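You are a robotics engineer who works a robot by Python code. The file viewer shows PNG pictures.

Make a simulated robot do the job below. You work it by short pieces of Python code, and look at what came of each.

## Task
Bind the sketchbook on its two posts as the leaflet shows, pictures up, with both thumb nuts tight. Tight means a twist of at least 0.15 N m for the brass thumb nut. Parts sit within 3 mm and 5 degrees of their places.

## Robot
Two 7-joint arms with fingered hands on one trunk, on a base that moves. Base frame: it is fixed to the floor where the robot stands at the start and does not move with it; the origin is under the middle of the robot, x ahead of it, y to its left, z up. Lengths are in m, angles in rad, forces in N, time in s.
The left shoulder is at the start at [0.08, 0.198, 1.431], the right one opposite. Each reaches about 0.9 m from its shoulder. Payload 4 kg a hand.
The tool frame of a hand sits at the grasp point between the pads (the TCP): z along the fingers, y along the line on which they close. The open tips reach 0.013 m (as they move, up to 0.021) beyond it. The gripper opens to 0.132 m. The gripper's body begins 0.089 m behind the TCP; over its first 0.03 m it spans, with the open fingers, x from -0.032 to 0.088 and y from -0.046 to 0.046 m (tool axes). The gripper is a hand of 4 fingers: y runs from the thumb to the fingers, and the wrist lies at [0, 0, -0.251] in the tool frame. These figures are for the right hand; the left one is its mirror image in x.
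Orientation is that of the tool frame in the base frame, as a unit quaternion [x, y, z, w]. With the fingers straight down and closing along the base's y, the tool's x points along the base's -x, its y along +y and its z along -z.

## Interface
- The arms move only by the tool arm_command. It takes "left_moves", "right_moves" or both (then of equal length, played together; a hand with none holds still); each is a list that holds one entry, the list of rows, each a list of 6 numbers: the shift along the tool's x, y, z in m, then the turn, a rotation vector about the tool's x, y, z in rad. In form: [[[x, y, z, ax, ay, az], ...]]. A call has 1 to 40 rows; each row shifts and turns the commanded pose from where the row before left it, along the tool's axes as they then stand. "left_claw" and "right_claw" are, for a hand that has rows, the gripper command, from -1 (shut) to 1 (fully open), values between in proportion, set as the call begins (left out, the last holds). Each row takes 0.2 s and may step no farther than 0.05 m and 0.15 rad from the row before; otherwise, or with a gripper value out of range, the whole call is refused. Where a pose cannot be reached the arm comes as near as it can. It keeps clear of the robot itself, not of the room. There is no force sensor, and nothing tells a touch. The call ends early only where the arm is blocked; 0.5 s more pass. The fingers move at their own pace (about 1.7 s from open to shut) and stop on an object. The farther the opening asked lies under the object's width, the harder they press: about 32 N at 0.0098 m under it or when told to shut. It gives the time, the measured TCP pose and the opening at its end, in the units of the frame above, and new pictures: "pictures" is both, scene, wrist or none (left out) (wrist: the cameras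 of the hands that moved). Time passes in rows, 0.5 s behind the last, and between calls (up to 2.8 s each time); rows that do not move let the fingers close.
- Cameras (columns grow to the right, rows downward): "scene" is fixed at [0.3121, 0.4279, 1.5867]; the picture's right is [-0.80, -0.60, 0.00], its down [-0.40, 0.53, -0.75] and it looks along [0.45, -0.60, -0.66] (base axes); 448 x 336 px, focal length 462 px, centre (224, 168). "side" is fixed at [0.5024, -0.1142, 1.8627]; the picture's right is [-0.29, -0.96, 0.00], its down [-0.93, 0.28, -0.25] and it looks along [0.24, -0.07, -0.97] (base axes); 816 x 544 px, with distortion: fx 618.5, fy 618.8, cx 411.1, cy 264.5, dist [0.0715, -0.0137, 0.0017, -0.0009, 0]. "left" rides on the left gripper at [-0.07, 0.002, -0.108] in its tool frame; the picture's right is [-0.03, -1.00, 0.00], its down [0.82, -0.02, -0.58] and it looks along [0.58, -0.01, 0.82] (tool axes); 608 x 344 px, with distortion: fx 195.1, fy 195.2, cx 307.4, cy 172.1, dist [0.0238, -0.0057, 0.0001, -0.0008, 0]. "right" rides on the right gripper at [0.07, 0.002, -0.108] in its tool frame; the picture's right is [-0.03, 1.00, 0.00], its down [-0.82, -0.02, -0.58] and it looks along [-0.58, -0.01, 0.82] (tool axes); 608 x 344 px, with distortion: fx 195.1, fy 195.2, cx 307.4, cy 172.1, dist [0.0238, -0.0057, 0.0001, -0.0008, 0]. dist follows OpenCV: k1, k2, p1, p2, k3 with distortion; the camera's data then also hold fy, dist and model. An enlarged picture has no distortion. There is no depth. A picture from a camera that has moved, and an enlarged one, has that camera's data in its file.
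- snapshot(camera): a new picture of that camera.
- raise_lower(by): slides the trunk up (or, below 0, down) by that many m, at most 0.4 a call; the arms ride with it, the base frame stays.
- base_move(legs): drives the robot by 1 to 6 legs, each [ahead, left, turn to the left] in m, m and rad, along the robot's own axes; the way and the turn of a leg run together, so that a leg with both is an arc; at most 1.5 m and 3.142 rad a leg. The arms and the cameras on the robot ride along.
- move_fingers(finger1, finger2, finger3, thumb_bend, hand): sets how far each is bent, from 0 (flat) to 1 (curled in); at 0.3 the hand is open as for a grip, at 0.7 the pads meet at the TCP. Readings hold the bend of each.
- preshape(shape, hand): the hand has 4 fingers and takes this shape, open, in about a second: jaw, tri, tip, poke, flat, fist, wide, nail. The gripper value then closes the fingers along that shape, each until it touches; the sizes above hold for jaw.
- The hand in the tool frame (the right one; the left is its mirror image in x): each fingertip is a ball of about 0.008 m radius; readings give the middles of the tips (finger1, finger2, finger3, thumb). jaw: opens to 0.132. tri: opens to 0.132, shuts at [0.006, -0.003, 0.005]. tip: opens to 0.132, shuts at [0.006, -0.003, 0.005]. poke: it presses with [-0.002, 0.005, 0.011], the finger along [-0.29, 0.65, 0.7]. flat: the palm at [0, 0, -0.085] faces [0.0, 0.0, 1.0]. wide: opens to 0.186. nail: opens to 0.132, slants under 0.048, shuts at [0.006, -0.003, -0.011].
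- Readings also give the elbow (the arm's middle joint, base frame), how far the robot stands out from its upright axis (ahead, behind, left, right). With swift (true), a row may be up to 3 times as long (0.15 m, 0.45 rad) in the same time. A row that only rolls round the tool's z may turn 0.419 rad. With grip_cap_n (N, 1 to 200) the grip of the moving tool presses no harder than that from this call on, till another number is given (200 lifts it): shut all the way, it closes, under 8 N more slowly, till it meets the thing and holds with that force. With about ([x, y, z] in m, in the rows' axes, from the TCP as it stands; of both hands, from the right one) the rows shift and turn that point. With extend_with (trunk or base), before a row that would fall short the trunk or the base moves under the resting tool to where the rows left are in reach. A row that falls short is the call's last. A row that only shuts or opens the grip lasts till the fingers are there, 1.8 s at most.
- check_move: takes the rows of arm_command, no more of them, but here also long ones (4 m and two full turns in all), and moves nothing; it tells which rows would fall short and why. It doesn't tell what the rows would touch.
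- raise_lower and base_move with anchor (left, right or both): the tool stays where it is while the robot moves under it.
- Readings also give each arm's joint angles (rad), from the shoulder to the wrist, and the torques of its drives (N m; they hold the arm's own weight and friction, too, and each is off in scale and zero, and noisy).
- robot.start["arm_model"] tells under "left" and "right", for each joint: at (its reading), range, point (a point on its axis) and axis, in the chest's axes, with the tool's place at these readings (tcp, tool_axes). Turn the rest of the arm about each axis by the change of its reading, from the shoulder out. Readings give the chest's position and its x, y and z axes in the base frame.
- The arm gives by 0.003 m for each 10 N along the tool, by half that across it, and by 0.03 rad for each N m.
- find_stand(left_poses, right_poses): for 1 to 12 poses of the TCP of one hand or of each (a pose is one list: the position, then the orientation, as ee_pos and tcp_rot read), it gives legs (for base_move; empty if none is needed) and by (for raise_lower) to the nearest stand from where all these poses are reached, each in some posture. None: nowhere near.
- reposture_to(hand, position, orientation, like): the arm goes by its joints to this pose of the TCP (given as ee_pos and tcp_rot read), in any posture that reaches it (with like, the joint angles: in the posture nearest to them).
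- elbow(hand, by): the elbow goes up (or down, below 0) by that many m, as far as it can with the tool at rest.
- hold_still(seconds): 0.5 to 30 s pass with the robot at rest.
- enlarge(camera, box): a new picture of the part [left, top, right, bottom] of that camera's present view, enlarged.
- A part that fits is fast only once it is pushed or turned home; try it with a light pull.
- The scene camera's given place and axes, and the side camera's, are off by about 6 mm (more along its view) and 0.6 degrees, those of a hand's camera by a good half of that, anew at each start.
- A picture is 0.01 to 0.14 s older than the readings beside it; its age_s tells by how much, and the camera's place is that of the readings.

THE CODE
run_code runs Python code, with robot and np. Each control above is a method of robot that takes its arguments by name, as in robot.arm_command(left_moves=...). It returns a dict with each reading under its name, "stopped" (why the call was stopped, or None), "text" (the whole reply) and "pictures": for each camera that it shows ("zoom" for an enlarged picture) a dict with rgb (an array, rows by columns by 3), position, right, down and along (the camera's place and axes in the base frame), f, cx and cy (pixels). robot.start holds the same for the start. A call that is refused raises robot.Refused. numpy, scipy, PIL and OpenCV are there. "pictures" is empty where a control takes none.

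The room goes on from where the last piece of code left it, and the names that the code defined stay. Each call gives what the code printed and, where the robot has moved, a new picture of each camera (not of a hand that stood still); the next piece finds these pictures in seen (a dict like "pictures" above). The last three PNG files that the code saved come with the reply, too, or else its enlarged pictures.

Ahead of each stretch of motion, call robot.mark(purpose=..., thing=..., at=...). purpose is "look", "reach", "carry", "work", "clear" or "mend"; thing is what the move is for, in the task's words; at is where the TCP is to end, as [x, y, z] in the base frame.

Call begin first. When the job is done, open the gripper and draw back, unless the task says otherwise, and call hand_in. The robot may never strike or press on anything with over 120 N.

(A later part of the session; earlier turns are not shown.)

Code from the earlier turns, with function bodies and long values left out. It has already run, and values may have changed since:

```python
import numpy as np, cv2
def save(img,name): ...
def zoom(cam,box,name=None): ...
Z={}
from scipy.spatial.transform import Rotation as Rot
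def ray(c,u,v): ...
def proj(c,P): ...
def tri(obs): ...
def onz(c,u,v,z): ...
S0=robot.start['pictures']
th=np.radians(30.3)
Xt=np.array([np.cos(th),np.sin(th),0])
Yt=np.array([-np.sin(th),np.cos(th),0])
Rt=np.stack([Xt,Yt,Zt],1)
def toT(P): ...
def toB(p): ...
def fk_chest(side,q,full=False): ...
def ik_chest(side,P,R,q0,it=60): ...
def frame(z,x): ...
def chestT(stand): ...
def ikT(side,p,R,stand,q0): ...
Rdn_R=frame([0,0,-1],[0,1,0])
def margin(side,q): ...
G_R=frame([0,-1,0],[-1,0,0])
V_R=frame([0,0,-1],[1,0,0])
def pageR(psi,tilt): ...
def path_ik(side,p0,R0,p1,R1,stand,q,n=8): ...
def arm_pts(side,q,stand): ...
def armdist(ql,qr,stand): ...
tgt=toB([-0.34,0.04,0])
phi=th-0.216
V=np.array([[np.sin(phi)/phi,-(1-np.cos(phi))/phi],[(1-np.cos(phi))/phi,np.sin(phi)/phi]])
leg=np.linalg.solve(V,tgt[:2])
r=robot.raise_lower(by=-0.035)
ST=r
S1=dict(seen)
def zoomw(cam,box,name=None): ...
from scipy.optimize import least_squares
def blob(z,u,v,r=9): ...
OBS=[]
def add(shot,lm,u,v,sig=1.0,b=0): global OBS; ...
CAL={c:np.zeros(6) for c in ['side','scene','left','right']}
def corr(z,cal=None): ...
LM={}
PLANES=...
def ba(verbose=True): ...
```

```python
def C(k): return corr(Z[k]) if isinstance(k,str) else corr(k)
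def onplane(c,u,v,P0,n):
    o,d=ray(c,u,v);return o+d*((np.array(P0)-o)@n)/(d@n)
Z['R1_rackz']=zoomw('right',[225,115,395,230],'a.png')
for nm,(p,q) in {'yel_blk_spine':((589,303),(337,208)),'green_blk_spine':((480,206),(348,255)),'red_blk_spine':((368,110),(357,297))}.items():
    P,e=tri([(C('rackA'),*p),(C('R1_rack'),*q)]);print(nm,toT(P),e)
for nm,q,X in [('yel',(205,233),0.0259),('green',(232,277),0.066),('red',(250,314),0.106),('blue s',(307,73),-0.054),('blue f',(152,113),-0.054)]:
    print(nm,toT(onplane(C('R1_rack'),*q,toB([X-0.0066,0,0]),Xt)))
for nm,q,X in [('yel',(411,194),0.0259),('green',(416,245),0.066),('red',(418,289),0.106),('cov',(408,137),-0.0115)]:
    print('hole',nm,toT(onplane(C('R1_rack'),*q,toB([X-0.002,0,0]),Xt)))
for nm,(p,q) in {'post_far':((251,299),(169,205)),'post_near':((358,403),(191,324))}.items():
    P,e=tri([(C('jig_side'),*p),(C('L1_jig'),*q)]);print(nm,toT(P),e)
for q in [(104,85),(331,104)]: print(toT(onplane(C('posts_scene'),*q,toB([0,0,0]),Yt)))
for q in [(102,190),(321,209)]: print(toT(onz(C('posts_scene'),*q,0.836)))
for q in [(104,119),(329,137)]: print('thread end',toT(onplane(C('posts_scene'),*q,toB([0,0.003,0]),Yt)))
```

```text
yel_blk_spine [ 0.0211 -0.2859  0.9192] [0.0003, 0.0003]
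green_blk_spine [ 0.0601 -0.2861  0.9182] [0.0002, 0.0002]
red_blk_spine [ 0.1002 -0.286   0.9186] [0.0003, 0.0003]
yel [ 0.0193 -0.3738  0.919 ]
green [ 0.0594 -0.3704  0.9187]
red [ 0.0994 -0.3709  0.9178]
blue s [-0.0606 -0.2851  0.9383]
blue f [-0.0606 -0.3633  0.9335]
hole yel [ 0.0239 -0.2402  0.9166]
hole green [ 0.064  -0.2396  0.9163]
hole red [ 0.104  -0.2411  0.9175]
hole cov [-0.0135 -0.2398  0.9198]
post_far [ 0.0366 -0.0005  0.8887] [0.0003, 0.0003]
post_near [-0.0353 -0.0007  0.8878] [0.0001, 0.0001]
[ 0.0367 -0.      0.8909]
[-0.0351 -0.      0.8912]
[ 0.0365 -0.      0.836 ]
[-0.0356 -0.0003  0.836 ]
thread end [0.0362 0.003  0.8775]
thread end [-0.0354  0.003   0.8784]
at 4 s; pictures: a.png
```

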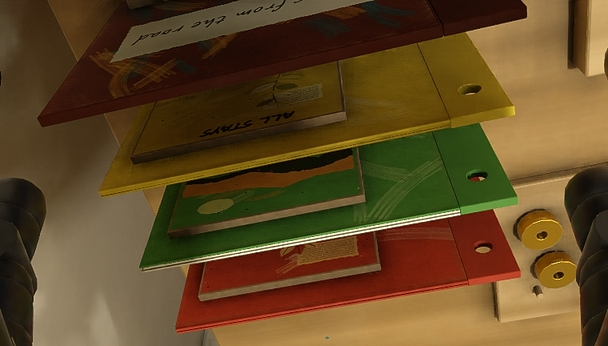

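```python
def pose(side,st=None):
    st=st or ST
    return toT(st[side+'_ee_pos']),Rt.T@Rot.from_quat(st[side+'_tcp_rot']).as_matrix()
def dense(p0,R0,wps,vmax,wmax,blend=0.03):
    # wps: list of (p,R[,speed]); returns poses at 0.2 s spacing
    P=[np.array(p0,float)];Q=[R0];tt=[0.]
    for w in wps:
        p,R=np.array(w[0],float),w[1];v=w[2] if len(w)>2 else vmax
        ang=np.linalg.norm(Rot.from_matrix(Q[-1].T@R).as_rotvec())
        dt=max(np.linalg.norm(p-P[-1])/v,ang/wmax,1e-3);P.append(p);Q.append(R);tt.append(tt[-1]+dt)
    return np.array(P),Rot.from_matrix(np.array(Q)),np.array(tt)
from scipy.spatial.transform import Slerp
def sample(P,Q,tt,n):
    Tt=tt[-1];s=np.linspace(0,1,n+1)
    if n>=4:
        a=min(0.3,1.5/n);vv=1/(1-a)
        s=np.where(s<a,vv*s*s/(2*a),np.where(s>1-a,1-vv*(1-s)**2/(2*a),vv*(s-a/2)))
    t=np.clip(s*Tt,0,Tt)
    p=np.stack([np.interp(t,tt,P[:,i]) for i in range(3)],1);R=Slerp(tt,Q)(t).as_matrix()
    return p,R
def torows(p,R):
    return [[float(x) for x in np.r_[R[i].T@(p[i+1]-p[i]),Rot.from_matrix(R[i].T@R[i+1]).as_rotvec()]] for i in range(len(p)-1)]
def plan(left=None,right=None,v=0.04,w=0.13,nmin=1):
    D={s:dense(*pose(s),wp,v,w) for s,wp in(('left',left),('right',right)) if wp}
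    Tm=max(d[2][-1] for d in D.values());n=int(np.ceil(Tm-1e-6));n=max(nmin,n+2 if n>=3 else n,1)
    while True:
        rows={s:torows(*sample(*d,n)) for s,d in D.items()}
        if all(np.linalg.norm(x[:3])<0.0495 and np.linalg.norm(x[3:])<0.149 for r in rows.values() for x in r): return rows
        n+=1
def show(side):
    p,R=pose(side);print(side,'p',p.round(4),'z',R[:,2].round(3),'x',R[:,0].round(3),'gap',ST[side+'_finger_gap'],'q',ST[side+'_joint angles'])
def run(rows,**kw):
    global ST
    args={s+'_moves':[r] for s,r in rows.items()};args.update(kw)
    ST=robot.arm_command(**args)
    if ST['stopped']: print('STOPPED',ST['stopped'])
    for s in rows: show(s)
    return ST
def go(left=None,right=None,v=0.04,w=0.13,nmin=1,hold=0,**kw):
    rows=plan(left,right,v,w,nmin)
    for s in rows: rows[s]+= [[0.]*6]*hold
    return run(rows,**kw)
def check(left=None,right=None,v=0.04,w=0.13):
    rows=plan(left,right,v,w);r=robot.check_move(**{s+'_moves':[x] for s,x in rows.items()});print(len(list(rows.values())[0]),'rows:',r['text'][:900]);return r
def mark(purpose,thing,p): robot.mark(purpose=purpose,thing=thing,at=[round(float(x),4) for x in toB(p)])
def claw(g): return float(np.clip(-1+2*g/0.132,-1,1))
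show('left');show('right')
wp=[([0.0237,-0.343,0.975],Rdn_R)]
check(right=wp)
mark('reach','yellow page',[0.0237,-0.343,0.913])
go(right=wp,right_claw=claw(0.019));
Z['R2_a']=zoomw('right',[180,0,440,300],'a.png')
```

```text
left p [0.0535 0.0051 1.0029] z [-0.002  0.001 -1.   ] x [-0.977  0.212  0.002] gap 0.132 q [-0.45, -0.545, 1.255, 1.33, 1.915, 2.787, -2.347]
right p [-0.018  -0.2944  1.0027] z [-0.002  0.001 -1.   ] x [-0.977  0.214  0.002] gap 0.132 q [0.199, -0.691, 1.285, 1.449, 1.908, 2.794, 0.138]
13 rows: every row is in reach
right fingertips at the last pose, as now bent (base frame): [[0.843, -0.271, 0.97], [0.861, -0.302, 0.97], [0.733, -0.376, 0.97], [0.715, -0.345, 0.97]]
right p [ 0.0226 -0.3432  0.9742] z [-0.001  0.002 -1.   ] x [-0.002  1.     0.002] gap 0.0186 q [0.274, -0.264, 0.826, 1.503, 1.829, 2.878, 1.339]
at 8 s; pictures: scene, right, side, a.png
```

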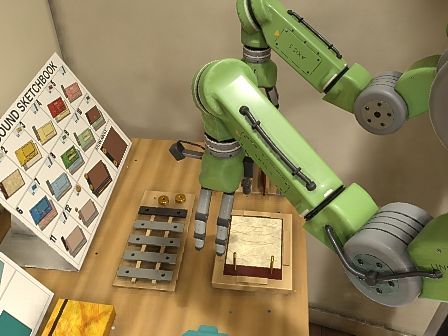

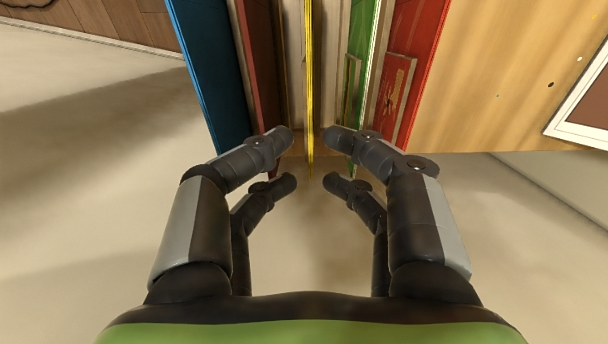

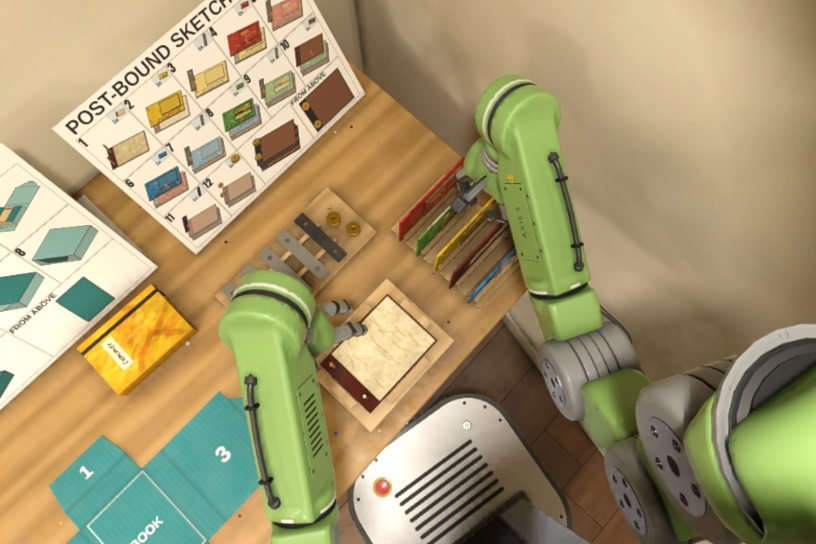

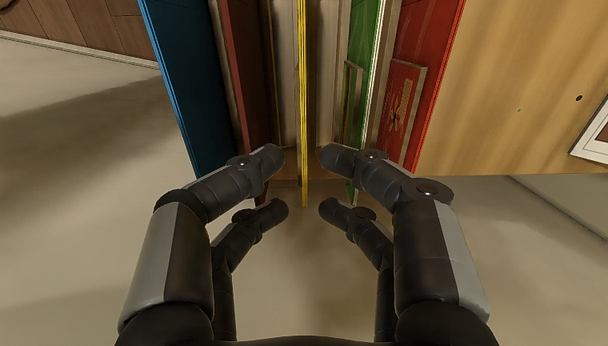

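```python
def tool_cam(z):
    # corrected camera in the tool frame of its hand
    c=corr(z);s=z['cam'];p=np.array(z['st'][s+'_ee_pos']);R=Rot.from_quat(z['st'][s+'_tcp_rot']).as_matrix()
    return c
def toolpose(z):
    # tool pose from the camera's data (finer than the rounded quaternion)
    s=z['cam'];m=MOUNT[s];Rc=np.stack([z['right'],z['down'],z['along']],1);U,_,Vt=np.linalg.svd(Rc);Rc=U@Vt
    R=Rc@m[1].T;return np.array(z['position'])-R@m[0],R
MOUNT={}
for s in['left','right']:
    ps=[];Rs=[]
    for st_,pic in[(robot.start,S0[s]),(Z['L1_jig']['st'],S1[s])]:
        p=np.array(st_[s+'_ee_pos']);R=Rot.from_quat(st_[s+'_tcp_rot']).as_matrix()
        ps.append(R.T@(pic['position']-p));Rs.append(R.T@np.stack([pic['right'],pic['down'],pic['along']],1))
    MOUNT[s]=(np.mean(ps,0),Rot.from_matrix(np.array(Rs)).mean().as_matrix());print(s,ps,MOUNT[s][1].round(4).tolist())
def in_tool(z,u,v,axis,val):
    p,R=toolpose(z);P=onplane(corr(z),u,v,p+R[:,axis]*val,R[:,axis]);return R.T@(P-p)
print(ST['right_fingertips'],ST['right_bend'])
z=Z['R2_a']
for nm,uv in [('cap1 R',(371,157)),('cap2 R',(427,194)),('cap1 L',(241,164))]: print(nm,in_tool(z,*uv,0,0.027)*1000)
for uv in [(319,155),(335,143),(360,150),(390,160),(410,175),(445,183),(455,205),(470,245),(490,315),(330,172),(360,190),(392,210),(395,300),(283,155),(270,143),(235,158),(190,185),(160,197),(145,235),(120,320),(270,178),(240,200),(212,222)]: print(uv,(in_tool(z,*uv,0,0.018)*1000).round(1))
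img=z['rgb'].copy();p,R=toolpose(z);c=corr(z)
for f in ST['right_fingertips']:
    P=p+R@f;u=proj(c,P);rr=0.008*c['f']/((P-c['position'])@c['along']);cv2.circle(img,tuple(int(round(x)) for x in u),int(round(rr)),(0,255,255),1)
for n in LM:
    u=proj(c,LM[n])
    if np.all(abs(u)<1000): cv2.drawMarker(img,tuple(int(round(x)) for x in u),(255,0,255),cv2.MARKER_CROSS,7,1)
save(cv2.resize(img,None,fx=2,fy=2,interpolation=cv2.INTER_CUBIC),'a.png')
```

```text
left [array([-0.0696, -0.0014, -0.1071]), array([-0.0697,  0.001 , -0.1072])] [[-0.0247, 0.8162, 0.5772], [-0.9997, -0.0207, -0.0136], [0.0009, -0.5774, 0.8165]]
right [array([ 0.0696,  0.0029, -0.1085]), array([ 0.0695,  0.0008, -0.1069])] [[-0.0248, -0.8158, -0.5778], [0.9997, -0.0209, -0.0133], [-0.0013, -0.5779, 0.8161]]
[[0.0179, 0.0166, 0.0046], [-0.0182, 0.0171, 0.0053], [-0.0181, -0.0169, 0.0046], [0.018, -0.0187, 0.0052]] [0.65, 0.65, 0.65, 0.65]
cap1 R [ 27.      32.5463 -14.173 ]
cap2 R [ 27.      43.991  -43.7868]
cap1 L [ 27.     -24.7149 -18.1367]
(319, 155) [18.  11.1  8.7]
(335, 143) [18.  21.9 25.4]
(360, 150) [18.  34.7 14.1]
(390, 160) [18.  47.4  0.6]
(410, 175) [ 18.   51.6 -15.3]
(445, 183) [ 18.   63.7 -22.9]
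(455, 205) [ 18.   59.5 -38.6]
(470, 245) [ 18.   53.  -58.7]
(490, 315) [ 18.   44.8 -80.1]
(330, 172) [ 18.   15.1 -10.8]
(360, 190) [ 18.   26.1 -27. ]
(392, 210) [ 18.   35.  -40.8]
(395, 300) [ 18.   24.3 -76.1]
(283, 155) [18.  -8.9  9.8]
(270, 143) [ 18.  -18.2  28. ]
(235, 158) [ 18.  -35.2   7.4]
(190, 185) [ 18.  -49.1 -20. ]
(160, 197) [ 18.  -58.2 -29.1]
(145, 235) [ 18.  -51.7 -51.7]
(120, 320) [ 18.  -41.6 -80.2]
(270, 178) [ 18.  -13.3 -15.3]
(240, 200) [ 18.  -23.6 -32.5]
(212, 222) [ 18.  -30.8 -45.7]
at 8 s; pictures: a.png
```

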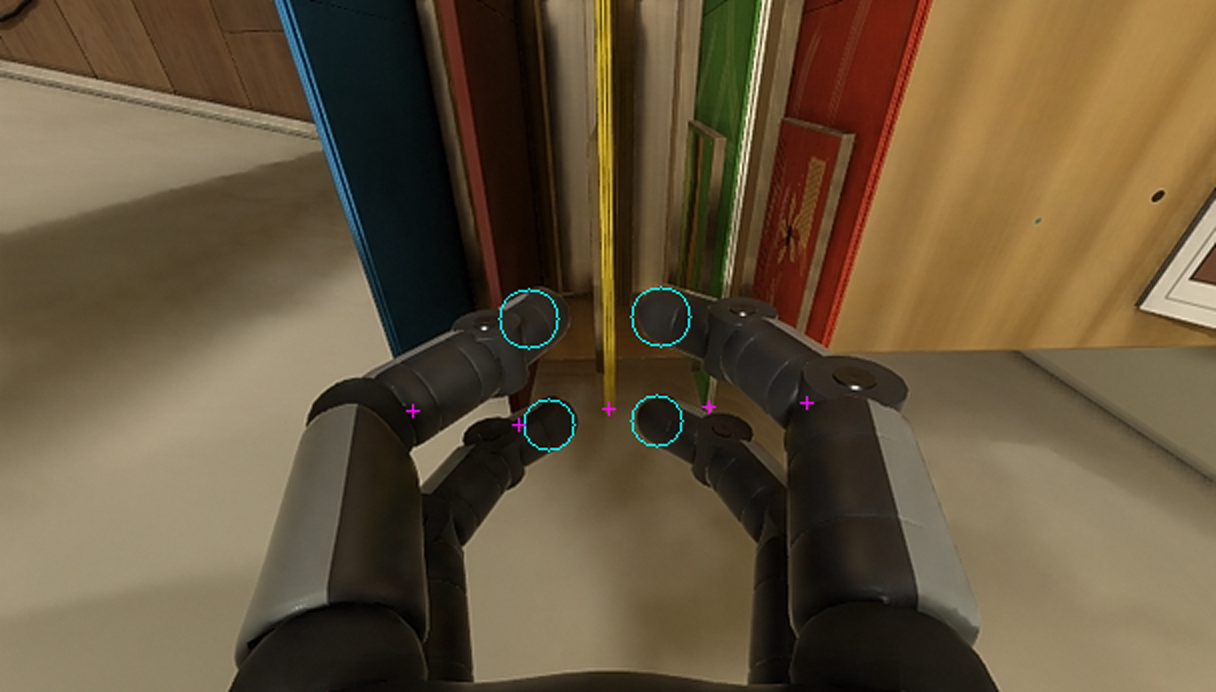

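```python
z=Z['R2_a'];c=corr(z);im=z['rgb'].astype(int)
for row in [10,100,160]:
    print(row,'blue',[(u,im[row,u].tolist()) for u in range(int(134+row*0.325),int(154+row*0.31),2)])
    print(row,'red',[(u,im[row,u].tolist()) for u in range(int(454-row*0.275),int(472-row*0.28),2)])
z1=zoomw('right',[150,0,460,175],'a.png');Z['R2_b']=z1
zz=dict(S0['right']);zz['cam']='right'
for nm,uv in [('cap1 R',(451,139)),('cap2 R',(465,174)),('cap1 L',(170,145))]: print(nm,in_tool(zz,*uv,0,0.027)*1000)
```

```text
10 blue [(137, [78, 56, 37]), (139, [65, 56, 47]), (141, [91, 139, 163]), (143, [67, 129, 162]), (145, [0, 20, 47]), (147, [82, 125, 148]), (149, [9, 32, 39]), (151, [17, 35, 38]), (153, [17, 33, 37]), (155, [15, 31, 35])]
10 red [(451, [114, 34, 17]), (453, [104, 32, 15]), (455, [94, 23, 7]), (457, [159, 62, 42]), (459, [157, 55, 35]), (461, [139, 43, 21]), (463, [188, 124, 80]), (465, [175, 136, 80]), (467, [174, 136, 79])]
100 blue [(166, [80, 65, 43]), (168, [83, 70, 49]), (170, [56, 76, 83]), (172, [71, 123, 151]), (174, [0, 26, 50]), (176, [57, 92, 110]), (178, [13, 28, 33]), (180, [13, 24, 26]), (182, [11, 22, 24]), (184, [10, 20, 23])]
100 red [(426, [98, 26, 13]), (428, [97, 24, 10]), (430, [98, 17, 1]), (432, [152, 56, 37]), (434, [125, 35, 14]), (436, [178, 117, 75]), (438, [167, 130, 75]), (440, [164, 127, 73]), (442, [160, 123, 71])]
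160 blue [(186, [158, 145, 119]), (188, [156, 144, 119]), (190, [77, 79, 69]), (192, [34, 58, 64]), (194, [9, 31, 37]), (196, [6, 22, 25]), (198, [11, 22, 23]), (200, [9, 19, 21]), (202, [11, 20, 22])]
160 red [(410, [107, 29, 13]), (412, [109, 33, 16]), (414, [147, 50, 31]), (416, [149, 45, 23]), (418, [160, 89, 51]), (420, [150, 113, 61]), (422, [147, 111, 59]), (424, [147, 111, 59]), (426, [146, 110, 58])]
cap1 R [ 27.      71.9259 -18.7573]
cap2 R [ 27.      59.9988 -47.7357]
cap1 L [ 27.     -68.0086 -18.3232]
at 8 s; pictures: a.png
```

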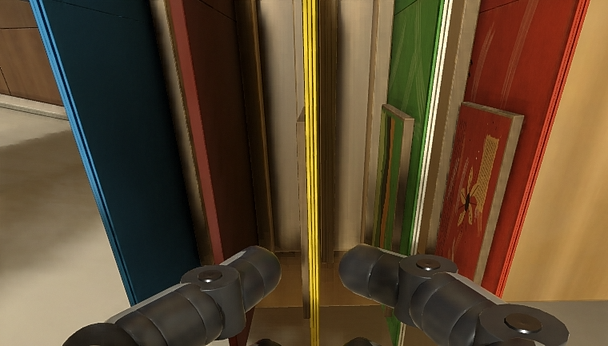

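```python
for zt in [0.930,0.9327,0.935]:
    print(zt)
    for nm,uvs in {'blue':[(140,10),(148.3,10),(169.5,100),(176.7,100)],'red':[(456,10),(463,10),(430.8,100),(436.3,100)]}.items():
        print(' ',nm,[toT(onz(c,*uv,zt))[:2].round(4).tolist() for uv in uvs])
    print('  yel',[toT(onz(corr(z1),*uv,zt))[:2].round(4).tolist() for uv in [(302,10),(314,10),(309,250),(318,250)]])
    print('  green',[toT(onz(corr(z1),*uv,zt))[:2].round(4).tolist() for uv in [(444,10),(455,10),(413,240),(422,240)]])
print('  cover',[toT(onz(corr(z1),*uv,0.9395))[:2].round(4).tolist() for uv in [(171,10),(184,10),(211,240),(221,240)]])
```

```text
0.93
  blue [[-0.057, -0.2577], [-0.0527, -0.2578], [-0.0573, -0.3012], [-0.0528, -0.3013]]
  red [[0.1053, -0.2619], [0.1089, -0.262], [0.1056, -0.3053], [0.109, -0.3053]]
  yel [[0.024, -0.2578], [0.0276, -0.2579], [0.0243, -0.3335], [0.028, -0.3336]]
  green [[0.0664, -0.2589], [0.0697, -0.259], [0.0665, -0.3302], [0.0701, -0.3303]]
0.9327
  blue [[-0.0555, -0.258], [-0.0513, -0.2581], [-0.0559, -0.3007], [-0.0514, -0.3008]]
  red [[0.1039, -0.2621], [0.1074, -0.2622], [0.1041, -0.3046], [0.1075, -0.3047]]
  yel [[0.024, -0.258], [0.0276, -0.2581], [0.0243, -0.3324], [0.028, -0.3324]]
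  green [[0.0657, -0.2591], [0.0689, -0.2592], [0.0657, -0.3292], [0.0693, -0.3292]]
0.935
  blue [[-0.0542, -0.2582], [-0.0501, -0.2583], [-0.0546, -0.3002], [-0.0502, -0.3003]]
  red [[0.1027, -0.2622], [0.1062, -0.2623], [0.1029, -0.3041], [0.1062, -0.3042]]
  yel [[0.0241, -0.2583], [0.0275, -0.2583], [0.0244, -0.3314], [0.0279, -0.3315]]
  green [[0.0651, -0.2593], [0.0682, -0.2594], [0.0651, -0.3283], [0.0686, -0.3283]]
  cover [[-0.0126, -0.2577], [-0.0089, -0.2578], [-0.0127, -0.3247], [-0.0089, -0.3247]]
at 8 s; pictures: none, as the robot has not moved
```

```python
mark('reach','yellow page',[0.0263,-0.343,0.931])
go(right=[([0.0263,-0.343,0.931],Rdn_R)],v=0.015,right_claw=claw(0.014))
run({'right':[[0.]*6]},right_claw=-1)
print(ST['right_fingertips'],ST['right_bend'])
Z['R3']=zoomw('right',[200,20,410,220],'a.png')
```

```text
right p [ 0.0276 -0.3439  0.9324] z [-0.003  0.001 -1.   ] x [-0.002  1.     0.001] gap 0.0139 q [0.269, -0.187, 0.613, 1.546, 2.079, 2.599, 1.592]
right p [ 0.0271 -0.343   0.9322] z [-0.008 -0.002 -1.   ] x [ 0.001  1.    -0.002] gap 0.0039 q [0.265, -0.187, 0.62, 1.539, 2.066, 2.608, 1.588]
[[0.0176, 0.0071, 0.0037], [-0.0182, 0.0071, 0.0039], [-0.0181, -0.0068, 0.0033], [0.0182, -0.0052, 0.0028]] [0.71, 0.71, 0.71, 0.69]
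at 11 s; pictures: scene, right, side, a.png
```

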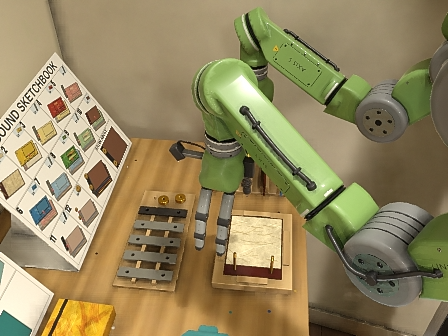

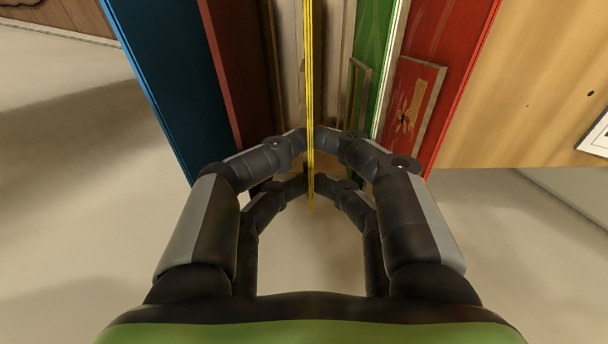

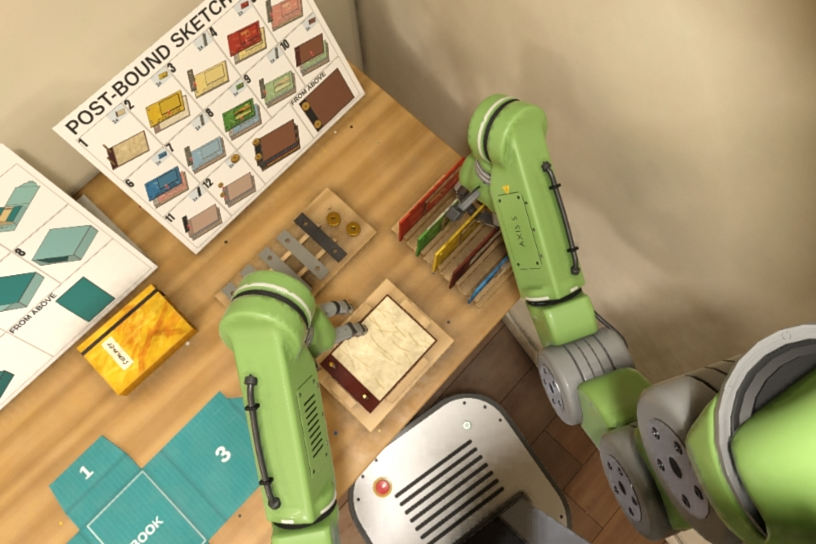

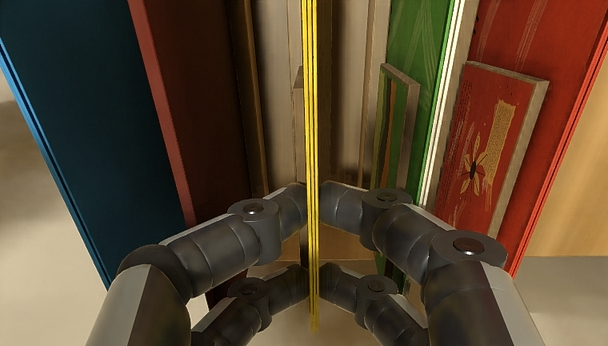

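```python
z=Z['R3'];c=corr(z);p,R=toolpose(z);print(toT(p),pose('right')[0])
for zt in [-0.003,0,0.003]:
    print(zt,[(in_tool(z,*uv,2,zt)*1000).round(1).tolist() for uv in [(5,57),(85,240),(601,72),(535,225),(141,10),(187,190),(468,10),(428,185),(310,10),(313,200)]])
def fk_base(side,st):
    cp=np.array(st['chest position']);cR=np.array(st['chest axes']).T
    P,R=fk_chest(side,st[side+'_joint angles']);return cp+cR@P,cR@R
for k in ['R1_rack','R2_a','R3']:
    z=Z[k];p,R=toolpose(z);st=z['st'];pf,Rf=fk_base('right',st);Rq=Rot.from_quat(st['right_tcp_rot']).as_matrix()
    print(k,(p-st['right_ee_pos'])*1000,(pf-st['right_ee_pos'])*1000,Rot.from_matrix(R@Rq.T).as_rotvec(),Rot.from_matrix(Rf@Rq.T).as_rotvec())
print(ST['text'])
```

```text
[ 0.0271 -0.3421  0.9322] [ 0.0271 -0.343   0.9322]
-0.003 [[65.9, -77.6, -3.0], [9.4, -79.3, -3.0], [58.3, 81.0, -3.0], [11.6, 80.1, -3.0], [74.9, -38.7, -3.0], [27.6, -38.2, -3.0], [72.8, 41.9, -3.0], [27.3, 40.2, -3.0], [73.8, 3.0, -3.0], [23.0, 2.9, -3.0]]
0 [[65.8, -79.9, 0.0], [7.7, -81.7, -0.0], [58.0, 83.2, 0.0], [9.8, 82.3, 0.0], [75.0, -39.8, -0.0], [26.3, -39.4, 0.0], [72.8, 43.1, 0.0], [26.0, 41.3, -0.0], [73.8, 3.0, -0.0], [21.6, 2.9, 0.0]]
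0.003 [[65.6, -82.2, 3.0], [5.9, -84.0, 3.0], [57.6, 85.5, 3.0], [8.1, 84.5, 3.0], [75.1, -41.0, 3.0], [25.0, -40.6, 3.0], [72.8, 44.2, 3.0], [24.7, 42.4, 3.0], [73.9, 3.0, 3.0], [20.2, 2.9, 3.0]]
R1_rack [ 0.2733 -1.0923 -0.8745] [-1.1131  0.9353  0.6216] [-0.0016  0.0006  0.0007] [-0.0001 -0.0025  0.0005]
R2_a [ 0.2292  0.8099 -0.5599] [-0.7904  1.3024  0.8715] [-0.0009  0.001  -0.0015] [-0.0018 -0.0023 -0.001 ]
R3 [-0.4729  0.841   0.0405] [-1.8378  1.3259  1.4716] [0.0009 0.0005 0.0007] [ 0.0013 -0.0009  0.0011]
clock: 10.5
left_ee_pos: [0.6384, -0.0084, 1.0027]
left_tcp_rot: [-0.156, 0.988, 0.0, 0.0]
left_finger_gap: 0.132
left_shape: jaw
left_bend: [0.3, 0.3, 0.3, 0.3]
left_fingertips: [[-0.0189, 0.0736, 0.0044], [0.018, 0.074, 0.0054], [0.0183, -0.0742, 0.0052], [-0.0184, -0.0737, 0.0053]]
left_joint angles: [-0.45, -0.527, 1.216, 1.351, 1.913, 2.789, -2.349]
left_joint torques: [-0.12, 7.15, 12.48, 6.4, -0.08, -0.06, -0.06]
left_elbow: [0.3506, 0.0279, 1.1509]
right_ee_pos: [0.7911, -0.3221, 0.9322]
right_tcp_rot: [0.498, 0.867, -0.004, -0.001]
right_finger_gap: 0.0039
right_shape: jaw
right_bend: [0.71, 0.71, 0.71, 0.69]
right_fingertips: [[0.0176, 0.0071, 0.0037], [-0.0182, 0.0071, 0.0039], [-0.0181, -0.0068, 0.0033], [0.0182, -0.0052, 0.0028]]
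right_joint angles: [0.265, -0.187, 0.62, 1.539, 2.066, 2.608, 1.588]
right_joint torques: [-1.03, 10.01, 11.31, 6.88, 0.46, 0.37, -0.18]
right_elbow: [0.4952, -0.3313, 1.097]
right joints allow a turn about the tool's z of: [1.571, -4.887]
trunk travel left (down, up): [-0.808, 0.032]
robot x, y, heading: [0.2842, -0.1744, 0.313]
stands out: [0.49, 0.275, 0.309, 0.346]
chest position: [0.2887, -0.1741, 1.4011]
chest axes: [[0.9514, 0.3081, -0.001], [-0.3081, 0.9514, 0.0005], [0.0012, -0.0002, 1.0]]
at 11 s; pictures: none, as the robot has not moved
```

```python
MOUNT['right']=(np.array([0.0698,0.002,-0.1076]),MOUNT['right'][1]);MOUNT['left']=(np.array([-0.0698,0.002,-0.1076]),MOUNT['left'][1])
def meas(side,st=None):
    st=st or ST
    return toT(st[side+'_ee_pos']),Rt.T@Rot.from_quat(st[side+'_tcp_rot']).as_matrix()
EST={s:meas(s) for s in['left','right']}
EST['right']=(np.array([0.0272,-0.3431,0.9321]),Rdn_R.copy())
def pose(side,st=None): return EST[side]
def show(side):
    p,R=meas(side);pe,Re=EST[side]
    print(side,'p',p.round(4),'d',((p-pe)*1000).round(1),'dR',np.degrees(Rot.from_matrix(R@Re.T).as_rotvec()).round(2),'gap',ST[side+'_finger_gap'],'q',ST[side+'_joint angles'])
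def run(rows,sync=0.25,**kw):
    global ST
    args={s+'_moves':[r] for s,r in rows.items()};args.update(kw)
    ST=robot.arm_command(**args)
    for s,r in rows.items():
        p,R=EST[s]
        for x in r: p=p+R@x[:3];R=R@Rot.from_rotvec(x[3:]).as_matrix()
        EST[s]=(p,R);show(s);pm,Rm=meas(s)
        g=1.0 if ST['stopped'] else sync
        EST[s]=(p+g*(pm-p),Rot.from_rotvec(g*Rot.from_matrix(Rm@R.T).as_rotvec()).as_matrix()@R)
    if ST['stopped']: print('STOPPED',ST['stopped'])
    return ST
wp=[([0.0268,-0.343,0.96],Rdn_R,0.015),([0.0268,-0.343,1.062],Rdn_R,0.035)]
check(right=wp)
mark('carry','yellow page',[0.0268,-0.343,1.062])
go(right=wp)
Z['R4']=zoomw('right',[200,20,410,220],'a.png')
```

```text
7 rows: every row is in reach
right fingertips at the last pose, as now bent (base frame): [[0.788, -0.303, 1.058], [0.806, -0.334, 1.058], [0.794, -0.341, 1.059], [0.777, -0.309, 1.059]]
right p [ 0.0268 -0.342   1.0629] d [0.  1.  0.9] dR [ 0.    0.   -0.05] gap 0.0047 q [0.267, -0.531, 1.569, 1.028, 1.827, 2.88, 1.344]
at 13 s; pictures: scene, right, side, a.png
```

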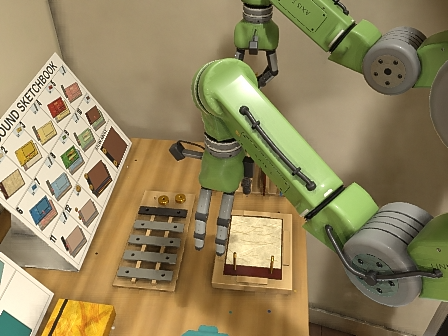

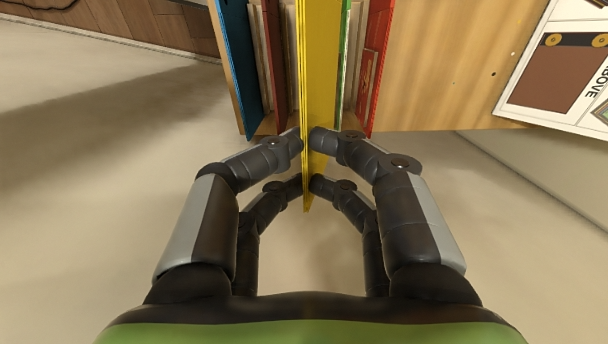

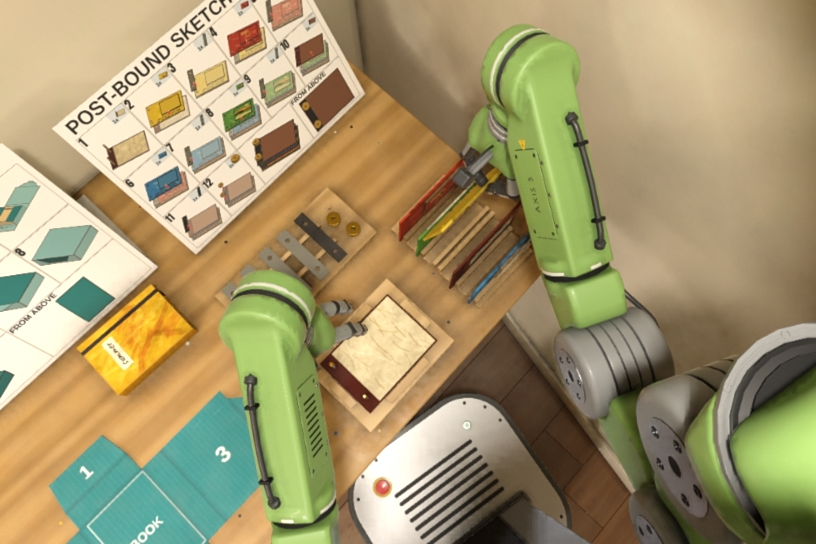

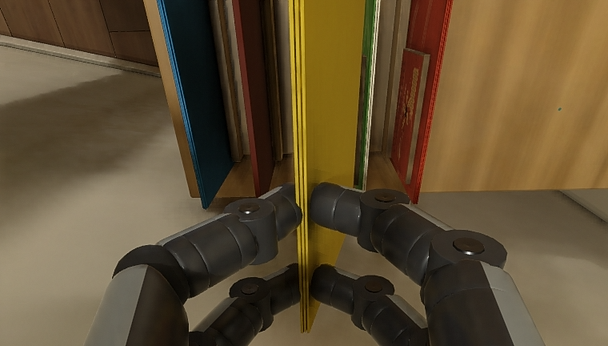

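```python
print(ST['right_fingertips'],ST['right_bend'])
Z['S4']=zoom('side',[400,150,536,270],'b.png');Z['S4']['cam']='side'
Z['R4b']=zoomw('right',[250,90,380,220],'c.png')
l=robot.snapshot(camera='left')['pictures']['left'];save(l['rgb'],'a.png')
```

```text
[[0.0171, 0.0055, 0.0028], [-0.0182, 0.0062, 0.0027], [-0.0182, -0.0074, 0.004], [0.019, -0.0067, 0.0031]] [0.71, 0.72, 0.71, 0.69]
at 13 s; pictures: b.png, c.png, a.png
```

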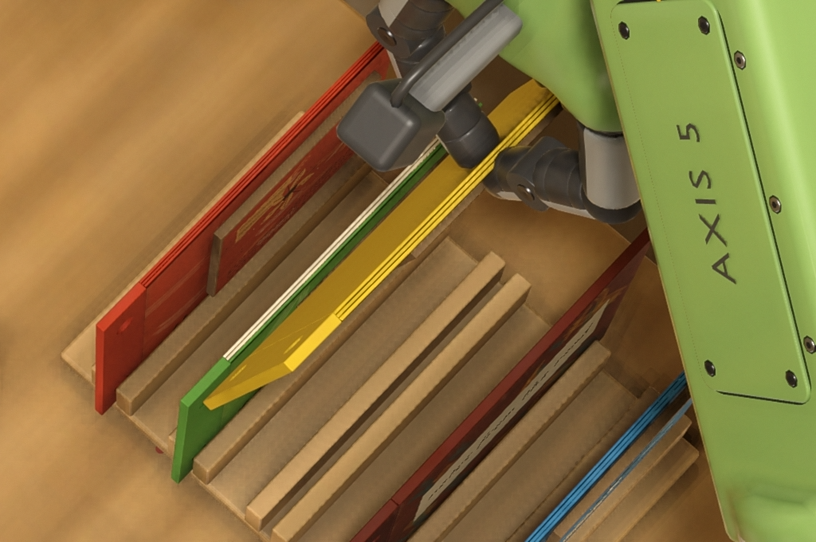

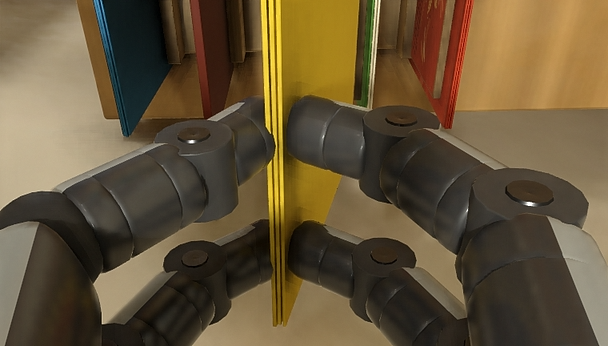

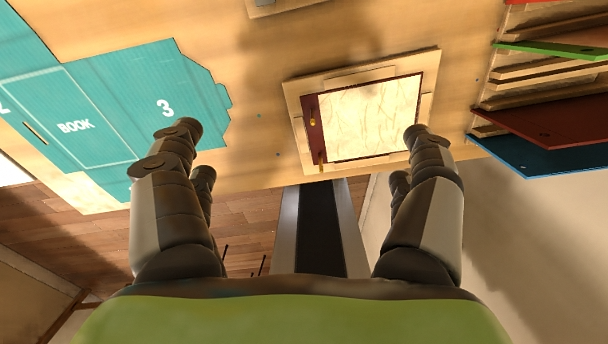

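```python
def projT(c,p): return proj(c,toB(p))
def fitpose(obs,p0,R0,sp=0.02,sr=0.5,extra=None,verbose=True):
    # obs: (corrected cam, point in object frame, u, v, sigma)
    def res(x):
        p=p0+x[:3];R=R0@Rot.from_rotvec(x[3:]).as_matrix()
        out=[(projT(c,p+R@np.array(q))-[u,v])/s for c,q,u,v,s in obs]
        out+=[x[:3]/sp,x[3:]/sr]
        if extra: out.append(np.atleast_1d(extra(p,R)))
        return np.concatenate(out)
    s=least_squares(res,np.zeros(6),x_scale=0.001)
    if verbose: print('res',res(s.x)[:2*len(obs)].round(1))
    return p0+s.x[:3],R0@Rot.from_rotvec(s.x[3:]).as_matrix()
PL0,PL1,PW,PT=-0.0105,0.1415,0.054,0.004
p,R=pose('right');Rp0=R@G_R.T;G_p=np.array([0.1025,0.054,0]);p0=p-Rp0@G_p
obs=[(C('S4'),(PL0,PW,0),290,367,2),(C('S4'),(PL0,-PW,0),209,404,2),(C('R4b'),(PL1,PW,0),279,325,2),(C('R4'),(PL1,PW,0),304,332,1.5)]
def line_res(c,a,b,u,v):
    A=projT(c,a);B=projT(c,b);d=(B-A)/np.linalg.norm(B-A);return d[0]*(v-A[1])-d[1]*(u-A[0])
def ex(p,R):
    w=lambda *q:p+R@np.array(q)
    return [line_res(C('R4'),w(0.05,PW,0),w(PL1,PW,0),297,5),line_res(C('S4'),w(0,PW,0),w(PL1,PW,0),545,105)/2,line_res(C('R4'),w(0.05,-PW,-0.002),w(PL1,-PW,-0.002),365,5)/1.5,line_res(C('R4'),w(0.05,-PW,-0.002),w(PL1,-PW,-0.002),355,170)/1.5]
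pp,Rp=fitpose(obs,p0,Rp0,extra=ex);print(np.round(ex(pp,Rp),1))
print(pp,Rp,np.degrees(Rot.from_matrix(Rp@Rp0.T).as_rotvec()),'tcp in page',Rp.T@(p-pp))
```

```text
res [-1.8 -1.4  0.6 -1.5  0.  -0.8  0.5 -0.6]
[-1.7  1.5 -0.3 -0.6]
[ 0.0398 -0.2396  1.0117] [[-0.0089 -0.2657 -0.964 ]
 [-0.9999  0.0107  0.0062]
 [ 0.0086  0.964  -0.2658]] [ -0.5623 -15.4104  -0.4265] tcp in page [ 0.1036  0.0511 -0.0015]
at 13 s; pictures: none, as the robot has not moved
```

```python
def hand_spheres(side,gap):
    s=np.clip((gap-0.019)/0.113,-0.2,1);sg=1 if side=='right' else -1
    tip=np.array([gap/2+0.008,0.005]);j2=np.array([0.029+0.041*s,-0.016-0.002*s]);j1=np.array([0.043+0.017*s,-0.044-0.004*s]);j0=np.array([0.033,-0.09])
    out=[]
    for x in(0.018,-0.018):
        for sy in(1,-1):
            for a,b,r in[(tip,j2,0.009),(j2,j1,0.0105),(j1,j0,0.012)]:
                for t in np.linspace(0,1,5):
                    y,z=a*(1-t)+b*t;out.append([x,sy*y,z,r])
    for z in(-0.115,-0.14):
        for y in(-0.018,0.018): out.append([0,y,z,0.036])
    for z in(-0.18,-0.215,-0.25): out.append([0,0,z,0.047])
    out+=[[sg*0.072,0,-0.115,0.02],[sg*0.05,0,-0.13,0.015],[-sg*0.045,0,-0.15,0.025]]
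    return np.array(out)
def sph_world(side,gap,p,R):
    S=hand_spheres(side,gap);return p+S[:,:3]@R.T,S[:,3]
def boxdist(c,r,p,R,lo,hi):
    q=(c-p)@R;d=np.maximum(np.maximum(np.array(lo)-q,q-np.array(hi)),0);return (np.linalg.norm(d,axis=1)-r).min()
def rollout(side,rows):
    p,R=EST[side];out=[(p,R)]
    for x in rows:
        for h in(0.5,1.0): out.append((p+R@np.array(x[:3])*h,R@Rot.from_rotvec(np.array(x[3:])*h).as_matrix()))
        p,R=out[-1]
    return out
def clear_report(rows,gapL,gapR,held=None):
    n=2*len(list(rows.values())[0])+1
    L=rollout('left',rows['left']) if 'left' in rows else [EST['left']]*n
    Rr=rollout('right',rows['right']) if 'right' in rows else [EST['right']]*n
    hh=[];lp=[];rack=[];low=[];wall=[]
    for (pl,Rl),(pr,Rr_) in zip(L,Rr):
        cl,rl=sph_world('left',gapL,pl,Rl);cr,rr=sph_world('right',gapR,pr,Rr_)
        hh.append((np.linalg.norm(cl[:,None]-cr[None],axis=2)-rl[:,None]-rr[None]).min())
        if held is not None: lp.append(boxdist(cl,rl,pr+Rr_@held[0],Rr_@held[1],(PL0,-PW-.003,-.002),(PL1+.005,PW+.003,.007)))
        rack.append(boxdist(cl,rl,np.zeros(3),np.eye(3),(-0.06,-0.39,0.8),(0.11,-0.226,0.941)))
        low.append((cl[:,2]-rl).min());wall.append(((cr[:,1]+0.465+0.22*cr[:,0])*0.977-rr).min())
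    print('hand-hand %.3f  left-page %.3f  left-rack %.3f  left lowest %.3f right-wall %.3f'%(min(hh),min(lp) if lp else 9,min(rack),min(low),min(wall)))
p,R=pose('right');HELD=(R.T@(pp-p),R.T@Rp)
V_p=np.array([0.0345,0,0.0])
def handover_targets(psi,tilt,cen,held,back=0.055):
    Rp=pageR(psi,tilt);o=np.array(cen)-Rp@[0.06,0,0]
    Rr=Rp@held[1].T;pr=o-Rr@held[0]
    return (pr,Rr),(o+Rp@(V_p+[0,0,back]),Rp@V_R)
stand=(*toT(ST['chest position'])[:2],-0.216,1.40)
for psi,tilt,cen in [(-17,-5,(0.14,-0.15,1.015)),(-17,0,(0.15,-0.15,1.015)),(-15,-8,(0.14,-0.15,1.015))]:
    tr,tl=handover_targets(psi,tilt,cen,HELD)
    qr,er,_,_=path_ik('right',*pose('right'),*tr,stand,np.array(ST['right_joint angles']),4)
    ql,el,trav,qs=path_ik('left',*pose('left'),*tl,stand,np.array(ST['left_joint angles']),10)
    print(psi,tilt,tr[0],tl[0],qr.round(2),round(er,4),ql.round(2),round(el,4),round(trav,2),round(armdist(ql,qr,stand),3))
print(qs.round(2))
tr,tl=handover_targets(-17,-5,(0.14,-0.15,1.015),HELD)
rows=plan(left=[tl],right=[tr]);clear_report(rows,0.132,0.004,HELD)
check(left=[tl],right=[tr]);
```

```text
-17 -5 [ 0.1244 -0.1909  1.066 ] [ 0.0951 -0.1096  1.0102] [-0.14 -0.03  1.53  0.39  1.93  2.83  2.11] 0.0001 [-1.09 -0.19 -0.06  1.69  1.06  1.21  1.45] 0.0001 6.08 0.299
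-17 0 [ 0.1387 -0.1922  1.0661] [ 0.1049 -0.1095  1.015 ] [ 0.03 -0.27  1.65  0.51  1.9   2.81  1.79] 0.0118 [-1.05 -0.22 -0.03  1.77  1.23  1.14  1.31] 0.0001 5.69 0.283
-15 -8 [ 0.1233 -0.1907  1.0658] [ 0.094  -0.1113  1.0073] [-0.15 -0.1   1.52  0.51  1.93  2.82  2.09] 0.0001 [-1.11 -0.15 -0.07  1.6   0.96  1.3   1.48] 0.0001 6.25 0.299
[[-0.43 -0.49  0.95  1.68  2.17  2.57 -2.04]
 [-0.42 -0.45  0.69  1.94  2.41  2.29 -1.72]
 [-0.43 -0.46  0.49  2.12  2.61  1.96 -1.41]
 [-0.47 -0.5   0.34  2.22  2.74  1.58 -1.09]
 [-0.56 -0.54  0.23  2.24  2.77  1.2  -0.74]
 [-0.68 -0.55  0.15  2.2   2.59  0.88 -0.27]
 [-0.82 -0.51  0.07  2.12  2.14  0.73  0.36]
 [-0.95 -0.41 -0.01  2.    1.61  0.82  0.93]
 [-1.05 -0.29 -0.05  1.83  1.23  1.04  1.28]
 [-1.11 -0.15 -0.07  1.6   0.96  1.3   1.48]]
hand-hand 0.026  left-page 0.015  left-rack 0.087  left lowest 0.924 right-wall 0.056
19 rows: every row is in reach
left fingertips at the last pose, as now bent (base frame): [[0.738, -0.066, 0.937], [0.746, -0.101, 0.937], [0.734, -0.104, 1.084], [0.726, -0.069, 1.084]]
right fingertips at the last pose, as now bent (base frame): [[0.799, -0.123, 1.062], [0.808, -0.158, 1.062], [0.795, -0.161, 1.063], [0.787, -0.126, 1.064]]
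at 13 s; pictures: scene, side
```

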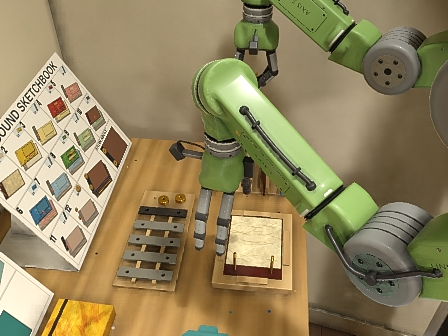

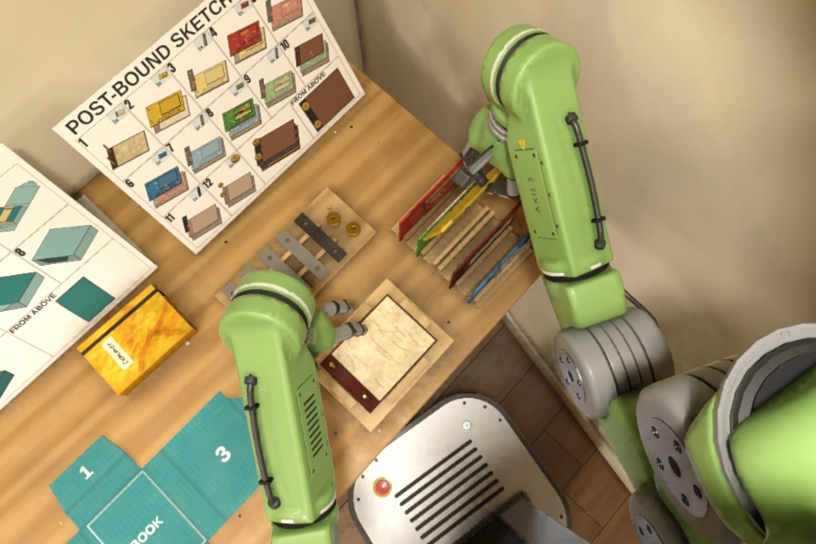

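```python
tr,tl=handover_targets(-17,-5,(0.14,-0.15,1.018),HELD,back=0.062)
rows=plan(left=[tl],right=[tr]);clear_report(rows,0.132,0.004,HELD)
mark('carry','yellow page',tr[0])
run(rows)
Z['L5']=zoomw('left',[150,0,460,300],'a.png')
Z['R5']=zoomw('right',[200,20,410,220],'b.png')
```

```text
hand-hand 0.031  left-page 0.019  left-rack 0.089  left lowest 0.926 right-wall 0.056
left p [ 0.0871 -0.1067  1.0131] d [-1.3  0.9  0.5] dR [ 0.12 -0.01 -0.07] gap 0.132 q [-1.115, -0.206, -0.073, 1.738, 1.063, 1.234, 1.407]
right p [ 0.1241 -0.1914  1.0697] d [-0.3 -0.5  0.7] dR [-0.05 -0.18  0.02] gap 0.0046 q [-0.141, -0.051, 1.557, 0.389, 1.881, 2.882, 2.065]
at 17 s; pictures: scene, right, left, side, a.png, b.png
```

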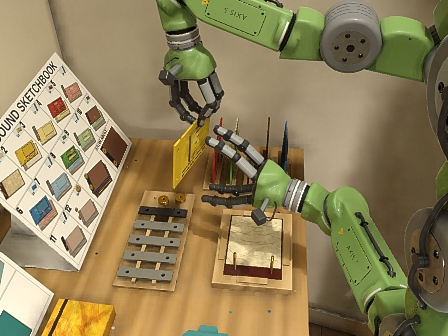

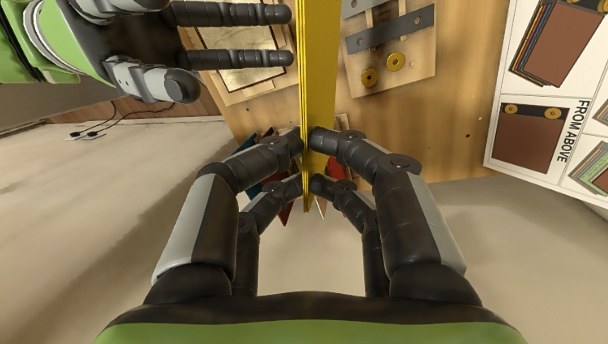

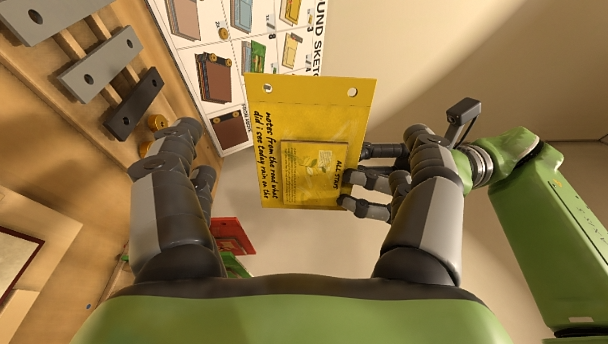

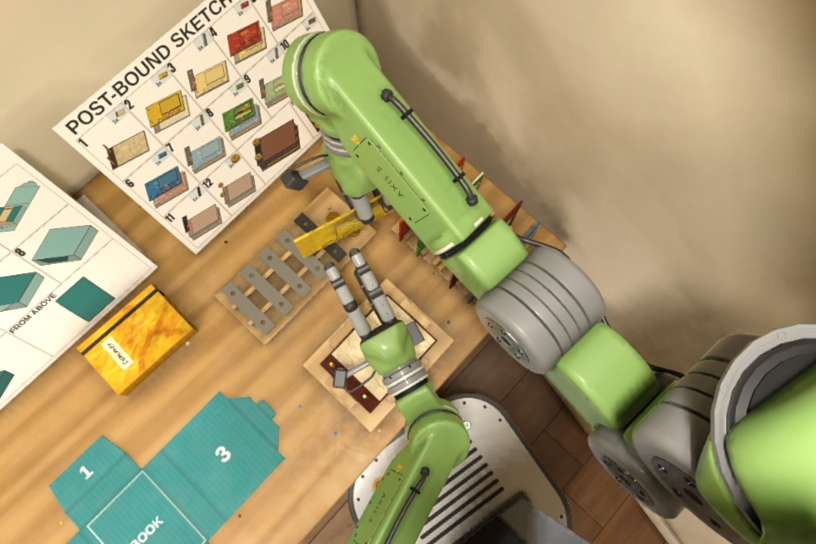

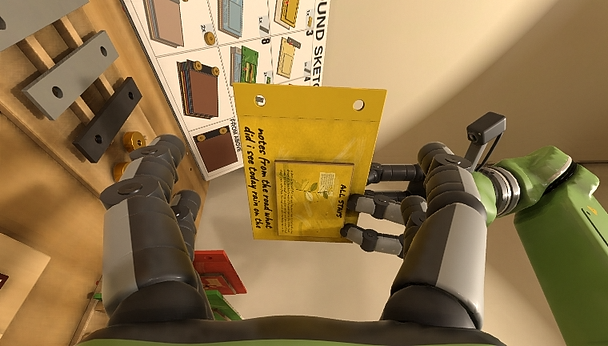

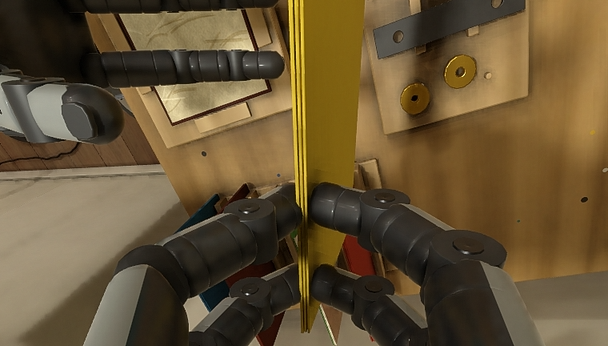

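```python
Z['L5z']=zoomw('left',[232,62,392,220],'a.png')
Z['Sc5']=zoom('scene',[150,100,260,200],'b.png');Z['Sc5']['cam']='scene'
Z['S5']=zoom('side',[280,180,416,290],'c.png');Z['S5']['cam']='side'
Z['L5t']=zoomw('left',[0,0,200,170]);Z['R5t']=zoomw('right',[330,0,480,110]);Z['R5j']=zoomw('right',[170,0,310,140])
```

```text
at 17 s; pictures: a.png, b.png, c.png
```

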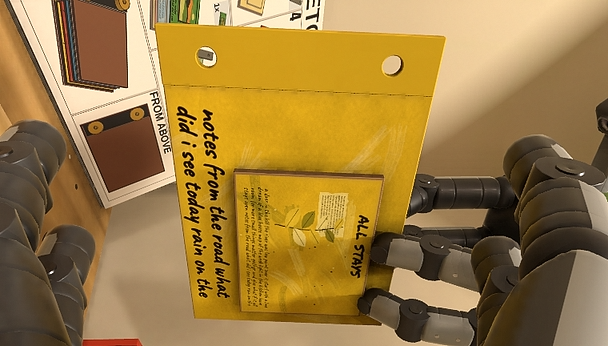

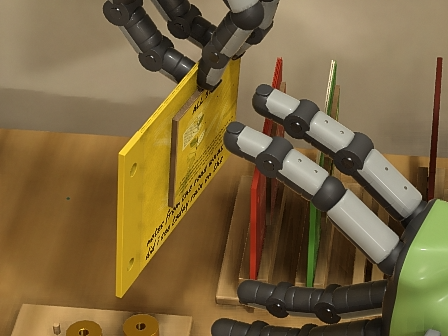

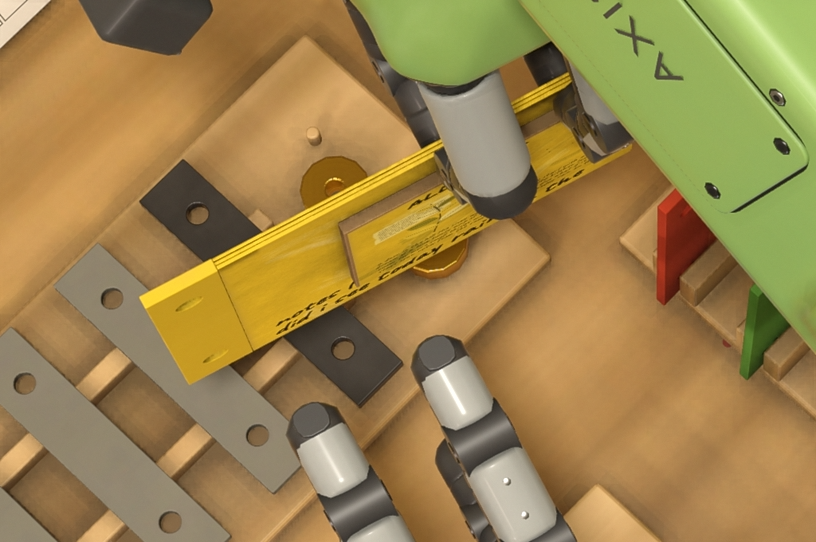

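```python
def overlay(k,name,pts=None,scale=2,label=True):
    z=Z[k] if isinstance(k,str) else k;c=corr(z);img=cv2.resize(z['rgb'],None,fx=scale,fy=scale,interpolation=cv2.INTER_CUBIC);out={}
    H,W=z['rgb'].shape[:2]
    for n,P in (pts or LM).items():
        if (P-c['position'])@c['along']<0.02: continue
        u=proj(c,P)
        if 0<=u[0]<W and 0<=u[1]<H:
            out[n]=u.round(1).tolist();q=tuple(int(round((x+0.5)*scale-0.5)) for x in u)
            cv2.drawMarker(img,q,(255,0,255),cv2.MARKER_CROSS,9,1)
            if label: cv2.putText(img,n,(q[0]+6,q[1]-6),0,0.4,(0,255,255),1)
    save(img,name);return out
print(overlay('L5t','a.png'));print(overlay('R5t','b.png'));print(overlay('R5j','c.png'))
```

```text
{'ka': [305.5, 170.7], 'kb': [245.4, 248.5], 'n1': [321.1, 255.1], 'n2': [306.1, 310.4], 's3b': [62.7, 38.1], 's4a': [256.9, 91.7], 's4b': [170.8, 164.7]}
{'ka': [342.9, 58.4], 'kb': [162.7, 123.9], 'n1': [275.6, 188.7], 'n2': [192.9, 238.2], 's4b': [144.0, 6.7]}
{'cov_fore_far': [418.4, 176.3], 'cov_fore_near': [275.8, 227.2], 'd_blue2': [429.1, 297.7], 'd_grey': [321.6, 266.9], 'ep_ff': [412.5, 173.5], 'ep_fn': [275.5, 222.2], 'kb': [601.1, 97.5], 'red_ts': [507.5, 340.2], 's4b': [586.3, 5.4]}
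at 17 s; pictures: a.png, b.png, c.png
```

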